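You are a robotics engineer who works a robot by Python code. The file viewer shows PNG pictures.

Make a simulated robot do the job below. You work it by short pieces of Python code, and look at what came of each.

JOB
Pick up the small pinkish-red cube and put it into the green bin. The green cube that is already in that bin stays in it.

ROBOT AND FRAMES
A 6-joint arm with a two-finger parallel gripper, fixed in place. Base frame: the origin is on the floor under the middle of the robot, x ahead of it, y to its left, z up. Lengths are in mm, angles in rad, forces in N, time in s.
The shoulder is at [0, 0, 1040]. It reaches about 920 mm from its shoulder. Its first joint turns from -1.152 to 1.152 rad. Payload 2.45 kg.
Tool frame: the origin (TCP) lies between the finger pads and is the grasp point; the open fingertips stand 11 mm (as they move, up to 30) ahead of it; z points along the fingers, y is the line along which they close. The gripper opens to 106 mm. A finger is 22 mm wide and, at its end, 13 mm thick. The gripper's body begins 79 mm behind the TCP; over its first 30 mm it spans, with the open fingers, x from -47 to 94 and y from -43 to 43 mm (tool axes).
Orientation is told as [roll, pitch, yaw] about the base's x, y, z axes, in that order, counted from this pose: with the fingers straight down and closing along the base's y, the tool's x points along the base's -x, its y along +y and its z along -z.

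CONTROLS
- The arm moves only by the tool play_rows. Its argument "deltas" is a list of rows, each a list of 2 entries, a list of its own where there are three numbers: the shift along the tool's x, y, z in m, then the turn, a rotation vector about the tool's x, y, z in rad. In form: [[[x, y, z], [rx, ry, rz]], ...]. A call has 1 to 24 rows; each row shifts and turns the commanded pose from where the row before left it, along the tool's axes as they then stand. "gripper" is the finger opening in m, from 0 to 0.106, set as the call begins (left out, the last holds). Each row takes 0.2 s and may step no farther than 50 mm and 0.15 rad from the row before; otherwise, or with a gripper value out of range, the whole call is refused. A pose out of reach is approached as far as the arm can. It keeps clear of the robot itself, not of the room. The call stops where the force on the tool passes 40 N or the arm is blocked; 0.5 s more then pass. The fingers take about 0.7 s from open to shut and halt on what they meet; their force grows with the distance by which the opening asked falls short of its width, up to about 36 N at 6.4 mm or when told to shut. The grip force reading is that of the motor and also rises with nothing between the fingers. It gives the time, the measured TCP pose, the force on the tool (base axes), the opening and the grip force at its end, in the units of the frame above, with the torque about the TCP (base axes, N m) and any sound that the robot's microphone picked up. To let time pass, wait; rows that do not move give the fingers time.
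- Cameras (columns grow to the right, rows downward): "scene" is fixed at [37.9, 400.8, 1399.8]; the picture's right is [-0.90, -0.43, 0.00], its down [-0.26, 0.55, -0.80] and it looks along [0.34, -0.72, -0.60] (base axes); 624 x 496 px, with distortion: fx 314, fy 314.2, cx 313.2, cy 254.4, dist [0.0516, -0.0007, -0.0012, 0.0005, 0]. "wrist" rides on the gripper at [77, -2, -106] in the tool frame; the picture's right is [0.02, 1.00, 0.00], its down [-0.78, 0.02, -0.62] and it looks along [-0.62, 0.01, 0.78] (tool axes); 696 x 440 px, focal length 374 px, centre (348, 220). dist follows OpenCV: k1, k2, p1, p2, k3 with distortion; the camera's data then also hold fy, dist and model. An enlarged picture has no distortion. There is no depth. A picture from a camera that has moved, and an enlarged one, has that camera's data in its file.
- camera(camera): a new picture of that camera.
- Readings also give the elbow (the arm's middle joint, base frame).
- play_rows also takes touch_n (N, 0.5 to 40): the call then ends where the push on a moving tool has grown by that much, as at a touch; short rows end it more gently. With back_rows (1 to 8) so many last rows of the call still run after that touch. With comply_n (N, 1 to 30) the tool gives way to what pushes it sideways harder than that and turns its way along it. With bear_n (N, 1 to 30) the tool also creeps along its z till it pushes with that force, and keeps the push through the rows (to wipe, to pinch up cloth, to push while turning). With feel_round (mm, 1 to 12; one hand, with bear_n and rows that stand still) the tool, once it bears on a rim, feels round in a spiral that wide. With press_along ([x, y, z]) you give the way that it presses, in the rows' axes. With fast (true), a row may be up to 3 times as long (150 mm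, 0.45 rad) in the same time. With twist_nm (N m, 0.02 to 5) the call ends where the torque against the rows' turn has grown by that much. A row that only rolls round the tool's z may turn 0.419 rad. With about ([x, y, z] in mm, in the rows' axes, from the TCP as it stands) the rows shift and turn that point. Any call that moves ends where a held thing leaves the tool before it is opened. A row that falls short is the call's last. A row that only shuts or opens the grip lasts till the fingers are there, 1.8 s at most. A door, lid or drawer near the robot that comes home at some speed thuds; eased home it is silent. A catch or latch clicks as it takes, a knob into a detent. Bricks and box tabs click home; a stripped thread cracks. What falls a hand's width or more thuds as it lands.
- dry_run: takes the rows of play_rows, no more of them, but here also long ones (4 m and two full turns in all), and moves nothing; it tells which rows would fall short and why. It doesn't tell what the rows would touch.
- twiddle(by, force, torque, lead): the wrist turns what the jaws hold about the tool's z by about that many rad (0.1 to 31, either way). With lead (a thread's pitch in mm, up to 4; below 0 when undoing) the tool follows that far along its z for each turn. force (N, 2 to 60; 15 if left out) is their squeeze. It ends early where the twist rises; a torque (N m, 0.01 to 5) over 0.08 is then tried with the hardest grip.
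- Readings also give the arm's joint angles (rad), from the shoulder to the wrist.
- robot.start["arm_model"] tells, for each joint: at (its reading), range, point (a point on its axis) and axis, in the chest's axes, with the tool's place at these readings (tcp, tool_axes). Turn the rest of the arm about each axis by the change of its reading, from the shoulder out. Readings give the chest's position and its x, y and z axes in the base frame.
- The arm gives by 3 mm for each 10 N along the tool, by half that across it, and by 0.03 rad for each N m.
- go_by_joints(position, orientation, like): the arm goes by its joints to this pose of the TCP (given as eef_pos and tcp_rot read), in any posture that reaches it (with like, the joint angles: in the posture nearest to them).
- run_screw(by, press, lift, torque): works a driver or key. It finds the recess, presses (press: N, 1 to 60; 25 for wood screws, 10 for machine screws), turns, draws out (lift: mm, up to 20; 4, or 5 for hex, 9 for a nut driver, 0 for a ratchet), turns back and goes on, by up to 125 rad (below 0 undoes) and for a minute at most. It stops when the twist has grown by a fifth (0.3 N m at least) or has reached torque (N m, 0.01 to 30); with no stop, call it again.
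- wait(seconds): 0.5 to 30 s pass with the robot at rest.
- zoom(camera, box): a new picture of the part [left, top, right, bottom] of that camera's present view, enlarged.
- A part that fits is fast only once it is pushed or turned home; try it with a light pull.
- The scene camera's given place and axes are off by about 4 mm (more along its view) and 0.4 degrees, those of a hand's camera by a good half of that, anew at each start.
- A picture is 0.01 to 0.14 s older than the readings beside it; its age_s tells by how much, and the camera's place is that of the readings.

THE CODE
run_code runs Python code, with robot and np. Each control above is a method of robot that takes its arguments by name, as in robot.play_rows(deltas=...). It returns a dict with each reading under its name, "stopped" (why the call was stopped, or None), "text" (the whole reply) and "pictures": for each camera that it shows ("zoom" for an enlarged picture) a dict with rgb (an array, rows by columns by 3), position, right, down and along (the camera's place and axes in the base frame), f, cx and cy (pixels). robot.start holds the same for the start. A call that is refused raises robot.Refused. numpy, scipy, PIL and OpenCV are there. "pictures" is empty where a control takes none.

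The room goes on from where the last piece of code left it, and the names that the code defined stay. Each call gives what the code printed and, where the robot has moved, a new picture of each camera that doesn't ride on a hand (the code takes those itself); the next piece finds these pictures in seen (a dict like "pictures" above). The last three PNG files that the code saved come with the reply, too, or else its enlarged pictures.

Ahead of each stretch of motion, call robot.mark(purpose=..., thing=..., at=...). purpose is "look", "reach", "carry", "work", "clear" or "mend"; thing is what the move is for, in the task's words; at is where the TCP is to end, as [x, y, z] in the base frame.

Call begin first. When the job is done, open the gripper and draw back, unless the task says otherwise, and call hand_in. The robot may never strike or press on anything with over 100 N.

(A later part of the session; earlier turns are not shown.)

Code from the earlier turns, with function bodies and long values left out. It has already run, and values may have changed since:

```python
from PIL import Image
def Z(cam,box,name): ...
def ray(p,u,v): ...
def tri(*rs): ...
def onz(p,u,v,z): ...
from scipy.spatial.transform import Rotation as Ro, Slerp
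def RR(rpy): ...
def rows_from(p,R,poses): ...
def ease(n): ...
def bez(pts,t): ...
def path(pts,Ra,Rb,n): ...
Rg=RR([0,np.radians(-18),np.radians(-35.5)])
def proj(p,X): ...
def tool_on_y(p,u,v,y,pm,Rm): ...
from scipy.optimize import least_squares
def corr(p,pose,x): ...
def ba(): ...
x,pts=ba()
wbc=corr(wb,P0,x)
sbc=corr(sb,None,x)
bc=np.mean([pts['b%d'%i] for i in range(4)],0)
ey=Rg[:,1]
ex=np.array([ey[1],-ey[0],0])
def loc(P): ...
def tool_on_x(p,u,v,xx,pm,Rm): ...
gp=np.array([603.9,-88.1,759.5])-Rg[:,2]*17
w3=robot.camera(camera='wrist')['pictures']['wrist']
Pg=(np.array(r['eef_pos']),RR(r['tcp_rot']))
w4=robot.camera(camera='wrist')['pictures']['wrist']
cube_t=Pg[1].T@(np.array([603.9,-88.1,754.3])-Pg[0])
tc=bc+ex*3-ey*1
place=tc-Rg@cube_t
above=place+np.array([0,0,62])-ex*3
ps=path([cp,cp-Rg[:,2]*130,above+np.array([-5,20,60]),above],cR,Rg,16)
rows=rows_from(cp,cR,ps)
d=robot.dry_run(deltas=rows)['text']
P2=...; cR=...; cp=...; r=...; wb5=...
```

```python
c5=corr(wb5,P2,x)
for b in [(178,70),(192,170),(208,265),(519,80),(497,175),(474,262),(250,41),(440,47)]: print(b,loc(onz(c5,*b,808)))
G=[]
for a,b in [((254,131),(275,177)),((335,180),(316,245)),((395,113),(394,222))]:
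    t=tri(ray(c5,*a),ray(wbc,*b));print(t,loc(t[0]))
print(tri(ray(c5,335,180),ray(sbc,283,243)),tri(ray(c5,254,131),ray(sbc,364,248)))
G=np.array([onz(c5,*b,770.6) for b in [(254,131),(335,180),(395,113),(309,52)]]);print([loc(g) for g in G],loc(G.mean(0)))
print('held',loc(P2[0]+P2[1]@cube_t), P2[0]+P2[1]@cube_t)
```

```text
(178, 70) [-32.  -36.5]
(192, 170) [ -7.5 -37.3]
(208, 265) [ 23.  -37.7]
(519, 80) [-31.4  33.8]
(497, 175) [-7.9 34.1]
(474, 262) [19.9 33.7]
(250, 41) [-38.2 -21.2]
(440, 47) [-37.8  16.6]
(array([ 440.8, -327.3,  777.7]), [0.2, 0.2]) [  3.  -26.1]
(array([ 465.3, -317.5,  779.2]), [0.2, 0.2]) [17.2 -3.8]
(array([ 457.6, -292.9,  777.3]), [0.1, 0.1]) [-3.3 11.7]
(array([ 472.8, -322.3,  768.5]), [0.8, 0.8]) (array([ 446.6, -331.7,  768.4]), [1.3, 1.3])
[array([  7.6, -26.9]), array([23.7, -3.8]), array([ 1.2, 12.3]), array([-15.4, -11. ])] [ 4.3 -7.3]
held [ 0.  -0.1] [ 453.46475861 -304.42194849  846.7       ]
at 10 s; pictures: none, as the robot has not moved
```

```python
place2=place-ey*1.6+ex*0.5
mid=place2+np.array([0,0,9])
robot.mark(purpose='carry',thing='small pinkish-red cube',at=place2.tolist())
ps=path([cp,mid+np.array([0,0,30]),mid],cR,Rg,6)
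r=robot.play_rows(deltas=rows_from(cp,cR,ps));print(r['stopped'],r['eef_pos'],r['ft_force'])
cp,cR=ps[-1]
if r['stopped'] is None and abs(r['ft_force'][2])<2.5:
    ps=[(cp-np.array([0,0,k]),Rg) for k in (3,5.5,7.5,9,10.5,12,13.5)]
    r=robot.play_rows(deltas=rows_from(cp,cR,ps),touch_n=2);print(r['text'])
P3=(np.array(r['eef_pos']),RR(r['tcp_rot']));print('held',loc(P3[0]+P3[1]@cube_t), P3[0]+P3[1]@cube_t)
wb6=Z('wrist',[150,40,560,300],'wb6.png')
sb6=Z('scene',[260,222,330,280],'sb6.png')
```

```text
None [451.9, -304.6, 815.2] [0.7, -0.7, 0.3]
clock: 12.9
eef_pos: [449.9, -305.3, 809.8]
tcp_rot: [-0.002, -0.313, -0.617]
ft_force: [0.3, 0.1, 1.3]
wrist_torque: [-0.04, -0.03, -0.03]
finger_gap: 30.1
finger_force: 27.7
joint angles: [0.592, 0.766, 0.0, 2.562, -0.01, 1.258, 0.028]
elbow: [181.4, -122.6, 1266.1]
joints allow a turn about the tool's z of: [2.967, -2.967]
chest position: [0.2, 0.5, 1039.4]
chest axes: [[1.0, 0.0, 0.0], [0.0, 1.0, 0.0], [0.0, 0.0, 1.0]]
stopped in row 5: the force on the tool changed by as much as was asked; the commanded pose now lies on the row's line, as far along as the tool got
held [ 3.7 -2.9] [ 454.83824701 -308.85929652  787.70004358]
wb6.png (440, 696, 3) 632.5 336.2 304.6
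sb6.png (497, 624, 3) 2691.8 467.5 277.4
at 13 s; pictures: scene, wb6.png, sb6.png
```

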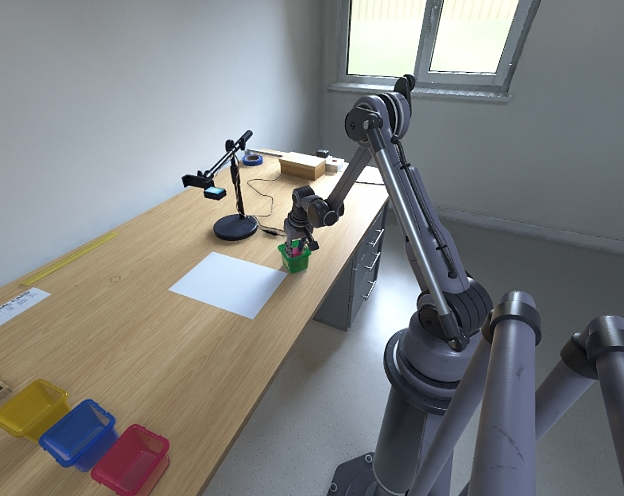

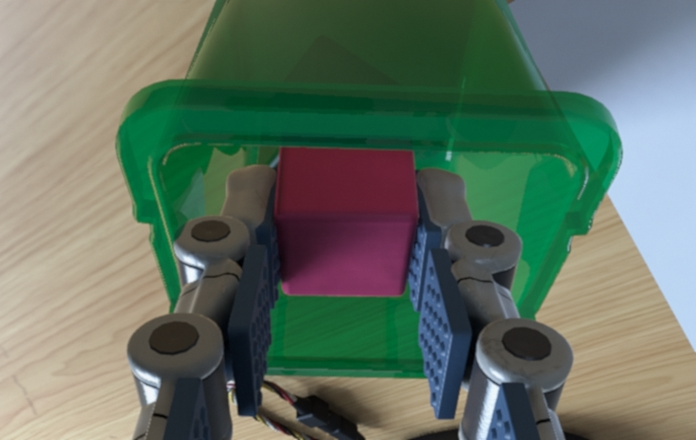

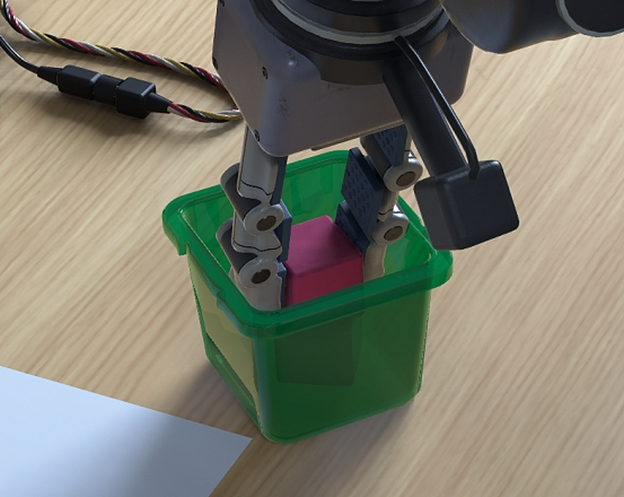

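```python
cp=np.array([place2[0],place2[1],809.5]);cR=Rg
end=cp+np.array([0,0,150])-ex*35
robot.mark(purpose='clear',thing='small pinkish-red cube',at=end.tolist())
r=robot.play_rows(deltas=[[[0,0,0],[0,0,0]]],gripper=0.036);print(r['stopped'],r['finger_gap'],r['ft_force'],r['finger_force'])
if r['finger_gap']>34:
    ps=[(cp+np.array([0,0,k])+ey*min(1,k/20),Rg) for k in (5,17,35,58)]
    r=robot.play_rows(deltas=rows_from(cp,cR,ps));print(r['stopped'],r['eef_pos'],r['ft_force'])
    cp=ps[-1][0]
    if r['stopped'] is None:
        ps=path([cp,cp+np.array([0,0,45]),end],Rg,Rg,6)
        r=robot.play_rows(deltas=rows_from(cp,cR,ps),gripper=0.106);print(r['text']);cp=end
w7=robot.camera(camera='wrist')['pictures']['wrist'];Image.fromarray(w7['rgb']).save('w7.png')
sb7=Z('scene',[265,230,325,280],'sb7.png')
sa7=Z('scene',[160,220,330,330],'sa7.png')
```

```text
None 35.3 [-0.2, 0.8, 0.2] 0.1
None [451.6, -302.7, 867.1] [-0.2, 0.1, -1.1]
clock: 16.8
eef_pos: [421.4, -283.5, 958.3]
tcp_rot: [0.002, -0.311, -0.62]
ft_force: [-0.3, 0.7, -0.5]
wrist_torque: [0.0, -0.02, 0.01]
finger_gap: 107.2
finger_force: 0.0
joint angles: [0.588, 0.328, 0.0, 2.166, -0.007, 1.262, 0.031]
elbow: [83.4, -53.9, 1334.7]
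joints allow a turn about the tool's z of: [2.967, -2.967]
chest position: [0.2, 0.5, 1039.4]
chest axes: [[1.0, 0.0, 0.0], [0.0, 1.0, 0.0], [0.0, 0.0, 1.0]]
sb7.png (497, 624, 3) 3121.4 492.7 242.3
sa7.png (497, 624, 3) 1164.3 561.6 172.1
at 17 s; pictures: scene, w7.png, sb7.png, sa7.png
```

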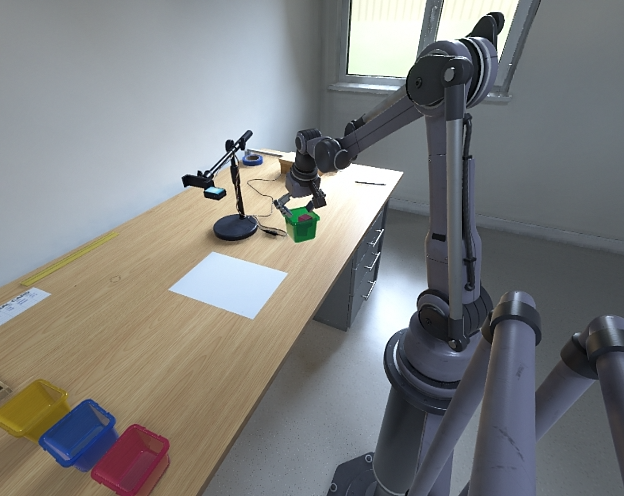

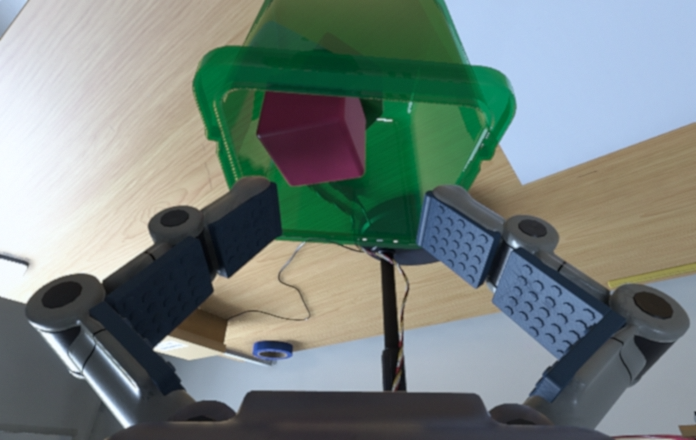

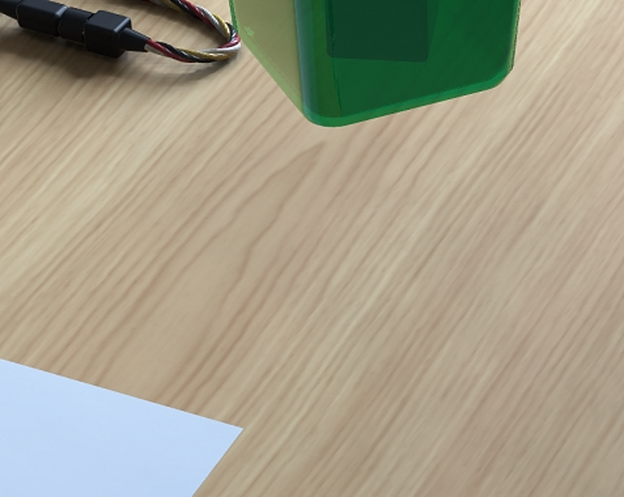

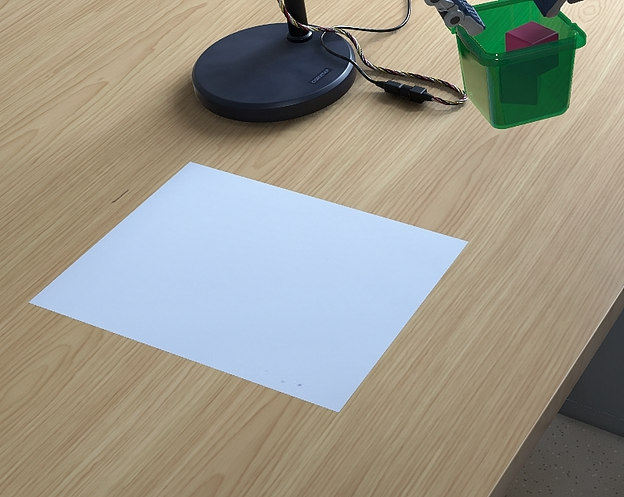

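```python
P4=(np.array(r['eef_pos']),RR(r['tcp_rot']))
sb8=Z('scene',[265,190,335,248],'sb8.png')
wb8=Z('wrist',[130,0,580,284],'wb8.png')
```

```text
sb8.png (497, 624, 3) 2699.2 425.2 551.5
wb8.png (440, 696, 3) 578.1 337.2 340.3
at 17 s; pictures: sb8.png, wb8.png
```

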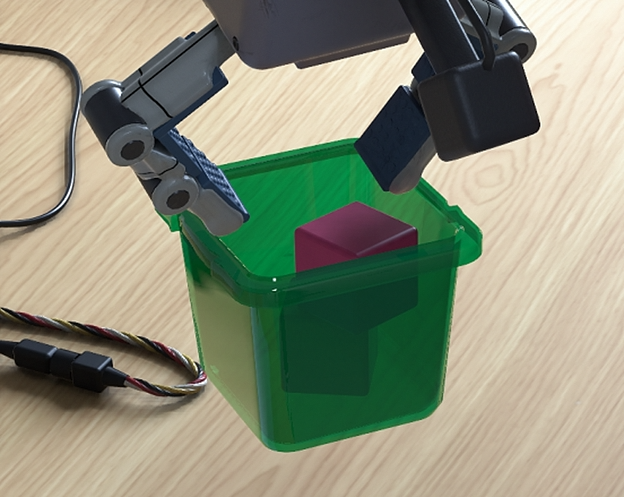

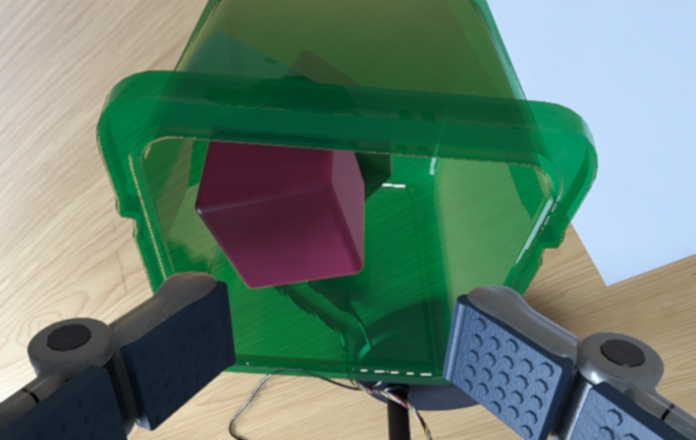

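```python
s8=corr(sb8,None,x);w8=corr(wb8,P4,x)
a=tri(ray(s8,461,230),ray(w8,148,142));b=tri(ray(s8,260,283),ray(w8,550,177))
print(a,a[0]-pts['b2']);print(b,b[0]-pts['b3'])
B=[onz(sbc,432,383,741),onz(sbc,268,433,741),onz(sbc,190,335,741)]
# rigid fit
O=[(pts['b2'],s8,(461,230)),(pts['b2'],w8,(148,142)),(pts['b3'],s8,(260,283)),(pts['b3'],w8,(550,177)),(B[0],s8,(437,411)),(B[1],s8,(277,451)),(B[2],s8,(202,375)),
(onz(sbc,475,224,807),s8,(482,236)),(onz(sbc,160,216,800),s8,(176,232))]
def f(y):
    Rr=Ro.from_rotvec(y[3:]).as_matrix();res=[]
    for X,p,px in O:
        o,d=ray(p,*px);res.append(np.cross(bc+y[:3]+Rr@(X-bc)-o,d))
    return np.concatenate(res)
s_=least_squares(f,[-30,20,130,0,0,0]);y=s_.x;print(y[:3],np.degrees(y[3:]),np.abs(s_.fun).max())
Rr=Ro.from_rotvec(y[3:]).as_matrix()
print([ (bc+y[:3]+Rr@(X-bc)).round(1) for X in B],B)
bot=np.array([bc[0],bc[1],739.6]);botn=bc+y[:3]+Rr@(bot-bc);print(botn,botn-bot)
```

```text
(array([ 361.4, -280.3,  961.3]), [0.3, 0.3]) [-42.45036343  30.47312122 152.19364514]
(array([ 407.3, -231.4,  957. ]), [0.2, 0.2]) [-36.06190806  23.29290682 147.8024505 ]
[-39.96364177  23.91840891 147.29960772] [ 2.30342623  1.88765571 -2.56784209] 1.39438414199833
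[array([ 369.1, -279.5,  889.7]), array([ 407.5, -236. ,  890.2]), array([ 454.3, -271.1,  887.3])] [array([ 411.3, -308. ,  741. ]), array([ 447.7, -262.8,  741. ]), array([ 496.1, -295.9,  741. ])]
[ 411.34430159 -277.63685532  886.99201409] [-42.15486024  26.71796344 147.39201409]
at 17 s; pictures: none, as the robot has not moved
```

```python
down=cp+(bot-botn)+np.array([0,0,-1]);print(down)
mid=down+np.array([0,0,10])
robot.mark(purpose='mend',thing='green bin',at=down.tolist())
ps=path([cp,mid+np.array([0,0,45]),mid],cR,Rg,16)
r=robot.play_rows(deltas=rows_from(cp,cR,ps));print(r['text'])
cp=ps[-1][0]
if r['stopped'] is None and r['ft_force'][2]<2:
    ps=[(cp-np.array([0,0,k]),Rg) for k in (2.5,5,7,8.5,10,11,12,13)]
    r=robot.play_rows(deltas=rows_from(cp,cR,ps),touch_n=3);print(r['text'])
P5=(np.array(r['eef_pos']),RR(r['tcp_rot']))
wb9=Z('wrist',[130,0,580,284],'wb9.png')
sb9=Z('scene',[260,222,330,280],'sb9.png')
```

```text
[ 463.52308799 -311.34765961  811.10798591]
clock: 20.5
eef_pos: [462.7, -311.3, 820.6]
tcp_rot: [0.002, -0.311, -0.62]
ft_force: [0.2, -0.6, 0.0]
wrist_torque: [0.02, -0.03, 0.01]
finger_gap: 107.2
finger_force: 0.1
joint angles: [0.588, 0.763, 0.0, 2.494, -0.007, 1.262, 0.031]
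elbow: [177.6, -118.7, 1266.6]
joints allow a turn about the tool's z of: [2.967, -2.967]
chest position: [0.2, 0.5, 1039.4]
chest axes: [[1.0, 0.0, 0.0], [0.0, 1.0, 0.0], [0.0, 0.0, 1.0]]
clock: 22.5
eef_pos: [464.1, -311.4, 809.4]
tcp_rot: [0.002, -0.311, -0.62]
ft_force: [0.5, 1.0, 2.3]
wrist_torque: [0.02, 0.02, 0.01]
finger_gap: 108.1
finger_force: 0.1
joint angles: [0.588, 0.792, 0.0, 2.52, -0.007, 1.262, 0.031]
elbow: [186.8, -124.8, 1258.5]
joints allow a turn about the tool's z of: [2.967, -2.967]
chest position: [0.2, 0.5, 1039.4]
chest axes: [[1.0, 0.0, 0.0], [0.0, 1.0, 0.0], [0.0, 0.0, 1.0]]
wb9.png (440, 696, 3) 578.1 337.2 340.3
sb9.png (497, 624, 3) 2691.8 467.5 277.4
at 23 s; pictures: scene, wb9.png, sb9.png
```

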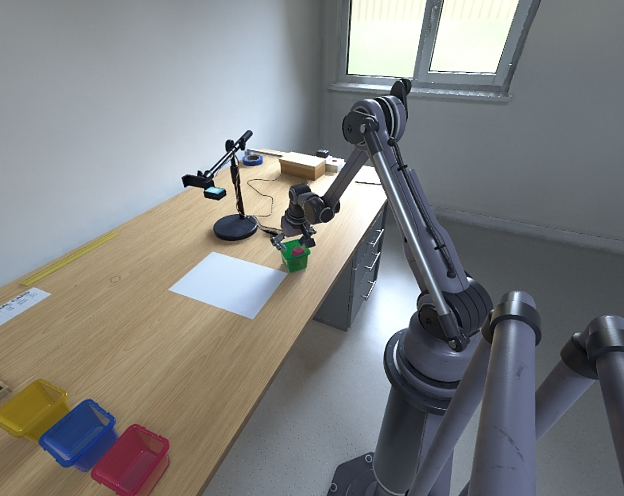

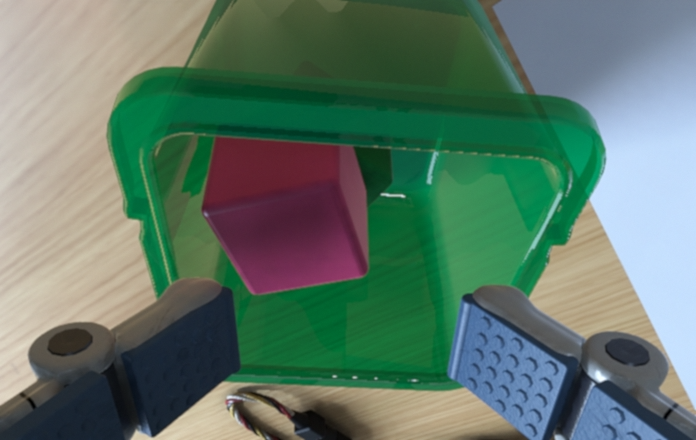

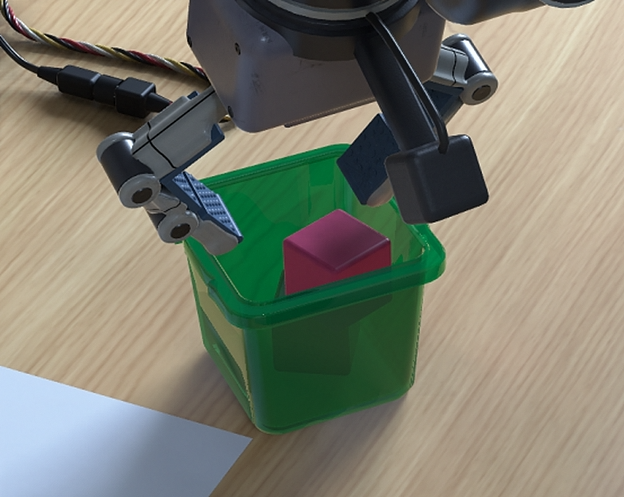

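```python
w9=corr(wb9,P5,x);s9=corr(sb9,None,x)
for a in [(230,290),(460,297),(180,283),(515,290),(70,342),(627,351)]:
    t=tool_on_x(w9,*a,10.7,*P5);X=P5[0]+P5[1]@t;print(a,t,loc(X),X[2].round(1))
w4c=corr(w4,Pg,x)
for a in [(312,139),(396,140),(287,143),(421,147),(273,177),(436,179),(253,183),(457,186),(252,239),(460,243)]: print(a,tool_on_x(w4c,*a,10.7,*Pg))
for a,b in [((284,240),(368,275)),((337,208),(252,295)),((391,240),(203,211)),((334,270),(340,181))]:
    t=tri(ray(s9,*a),ray(w9,*b));print('pink',t,loc(t[0]))
for a,b in [((424,257),(158,138)),((250,303),(558,168))]:
    t=tri(ray(s9,*a),ray(w9,*b));print('rim',t,loc(t[0]))
print(loc(P5[0]))
```

```text
(230, 290) [ 10.7 -24.5  -7.5] [  0.2 -24.1] 813.2
(460, 297) [10.7 23.1 -8.7] [-0.1 23.5] 814.5
(180, 283) [ 10.7 -35.4  -5.1] [  1. -35.] 810.9
(515, 290) [10.7 35.2 -5.7] [ 0.8 35.6] 811.6
(70, 342) [ 10.7 -51.  -25.5] [ -5.3 -50.6] 830.3
(627, 351) [ 10.7  51.1 -25.5] [-5.3 51.5] 830.5
(312, 139) [ 10.7 -18.7  27.6]
(396, 140) [10.7 14.5 27.9]
(287, 143) [ 10.7 -28.   23.8]
(421, 147) [10.7 23.5 22.3]
(273, 177) [ 10.7 -29.4  -0.9]
(436, 179) [10.7 25.2 -0.6]
(253, 183) [ 10.7 -35.3  -4.8]
(457, 186) [10.7 31.3 -4.7]
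(252, 239) [ 10.7 -30.  -32.3]
(460, 243) [ 10.7  25.9 -32.6]
pink (array([ 463.4, -304.9,  801.7]), [0.1, 0.1]) [8.4 5.3]
pink (array([ 457.3, -335.4,  798.4]), [0.3, 0.3]) [ 21.1 -23.1]
pink (array([ 427.1, -321.5,  802.3]), [0.2, 0.2]) [-11.5 -29.3]
pink (array([ 435.9, -293.8,  803.8]), [0.3, 0.3]) [-20.5  -1.6]
rim (array([ 409.1, -313.2,  805.5]), [0.1, 0.1]) [-31. -33.]
rim (array([ 451.4, -258.9,  807.9]), [0.0, 0.0]) [-28.1  35.8]
[12.7  0.4]
at 23 s; pictures: none, as the robot has not moved
```

```python
cp=ps[-1][0]
robot.mark(purpose='mend',thing='green bin',at=(cp-Rg[:,2]*35).tolist())
def step(g,d):
    global cp,r
    ps=[(cp-Rg[:,2]*d,Rg)]
    r=robot.play_rows(deltas=rows_from(cp,Rg,ps),gripper=g);cp=ps[-1][0]
    print(r['stopped'],r['eef_pos'],r['ft_force'],r['finger_gap'],r['finger_force'], 'sound' in r['text'])
step(0.092,11)
if abs(r['ft_force'][2])<4: step(0.072,10)
wb10=Z('wrist',[130,0,580,284],'wb10.png')
sb10=Z('scene',[260,222,330,280],'sb10.png')
```

```text
None [460.7, -309.0, 819.4] [-0.8, 0.7, 0.0] 91.1 0.1 False
None [458.6, -308.1, 827.9] [-0.6, -0.4, -0.8] 72.6 0.0 False
wb10.png (440, 696, 3) 578.1 337.2 340.3
sb10.png (497, 624, 3) 2691.8 467.5 277.4
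at 24 s; pictures: scene, wb10.png, sb10.png
```

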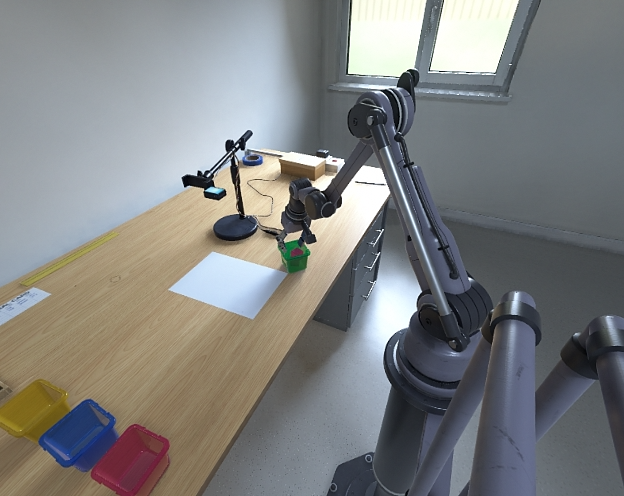

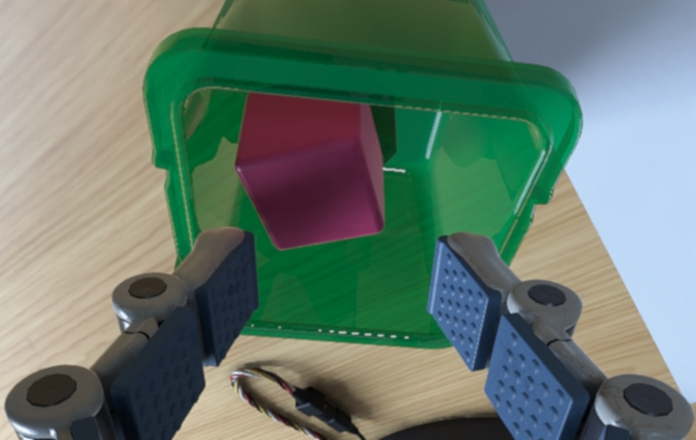

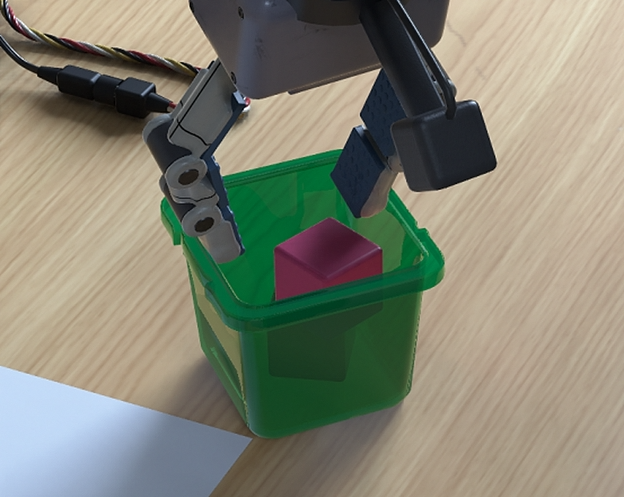

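```python
step(0.026,9)
wb11=Z('wrist',[130,0,580,284],'wb11.png')
sb11=Z('scene',[260,222,330,280],'sb11.png')
```

```text
None [456.5, -305.3, 835.3] [0.5, 0.0, 0.8] 25.8 0.4 False
wb11.png (440, 696, 3) 578.1 337.2 340.3
sb11.png (497, 624, 3) 2691.8 467.5 277.4
at 25 s; pictures: scene, wb11.png, sb11.png
```

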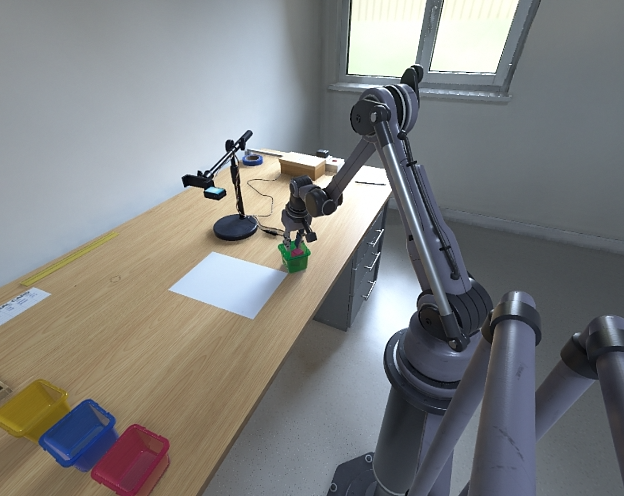

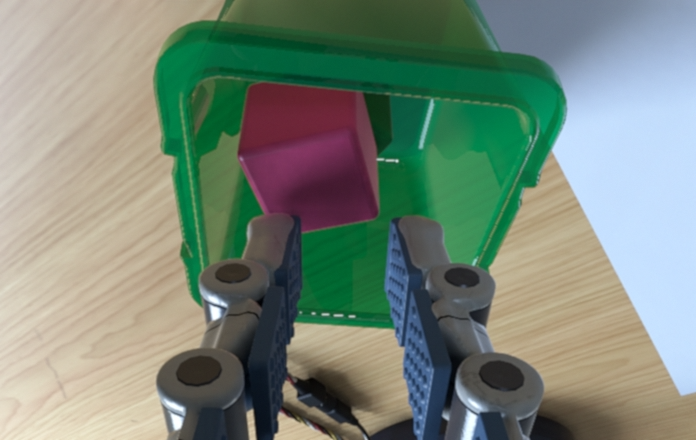

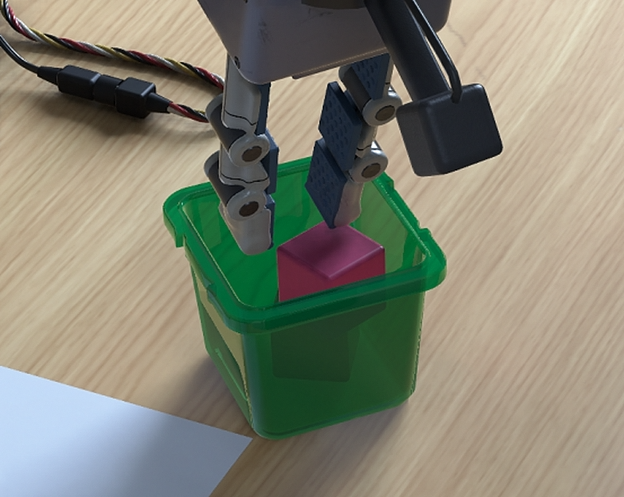

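```python
end=cp-Rg[:,2]*130
robot.mark(purpose='clear',thing='green bin',at=end.tolist())
ps=[(cp-Rg[:,2]*k,Rg) for k in (7,22,45)]
r=robot.play_rows(deltas=rows_from(cp,Rg,ps));cp=ps[-1][0];print(r['stopped'],r['ft_force'])
def green_c(p):
    a=p['rgb'].astype(int);m=(a[...,1]>a[...,0]+25)&(a[...,1]>a[...,2]+20)
    return np.percentile(np.nonzero(m)[0],99)
chk=robot.zoom(camera='scene',box=[260,222,330,280])['pictures']['zoom']
print(green_c(chk),green_c(sb11))
if abs(green_c(chk)-green_c(sb11))<8:
    ps=[(cp-Rg[:,2]*k,Rg) for k in (18,42,64,79,85)]
    r=robot.play_rows(deltas=rows_from(cp,Rg,ps),gripper=0.106);cp=ps[-1][0];print(r['text'])
w12=robot.camera(camera='wrist')['pictures']['wrist'];Image.fromarray(w12['rgb']).save('w12.png')
sb12=Z('scene',[265,230,325,280],'sb12.png')
sa12=Z('scene',[160,220,330,330],'sa12.png')
```

```text
None [0.1, 0.1, 0.3]
427.0 428.0
clock: 27.3
eef_pos: [422.9, -280.8, 961.2]
tcp_rot: [0.001, -0.313, -0.618]
ft_force: [-0.3, 0.1, 0.3]
wrist_torque: [-0.03, 0.01, -0.01]
finger_gap: 105.9
finger_force: 0.1
joint angles: [0.581, 0.323, 0.0, 2.161, -0.014, 1.258, 0.04]
elbow: [83.3, -55.6, 1337.2]
joints allow a turn about the tool's z of: [2.967, -2.967]
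chest position: [0.2, 0.5, 1039.4]
chest axes: [[1.0, 0.0, 0.0], [0.0, 1.0, 0.0], [0.0, 0.0, 1.0]]
sb12.png (497, 624, 3) 3121.4 492.7 242.3
sa12.png (497, 624, 3) 1164.3 561.6 172.1
at 27 s; pictures: scene, w12.png, sb12.png, sa12.png
```

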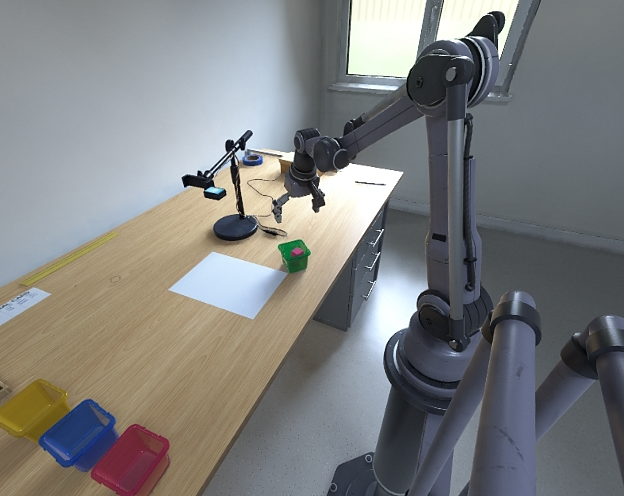

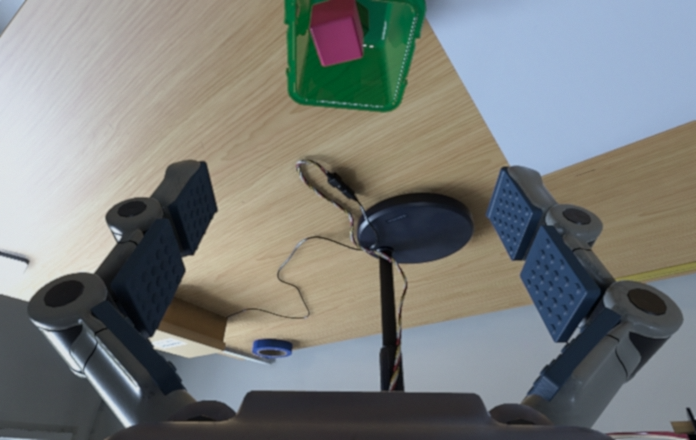

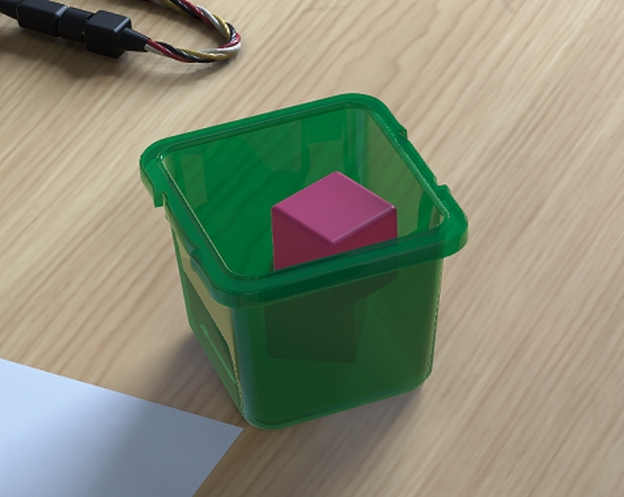

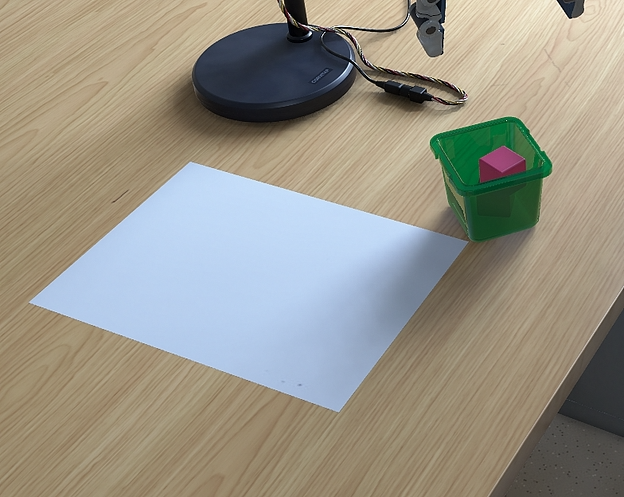

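Request:
hand_in()

```text
Handed in.
```

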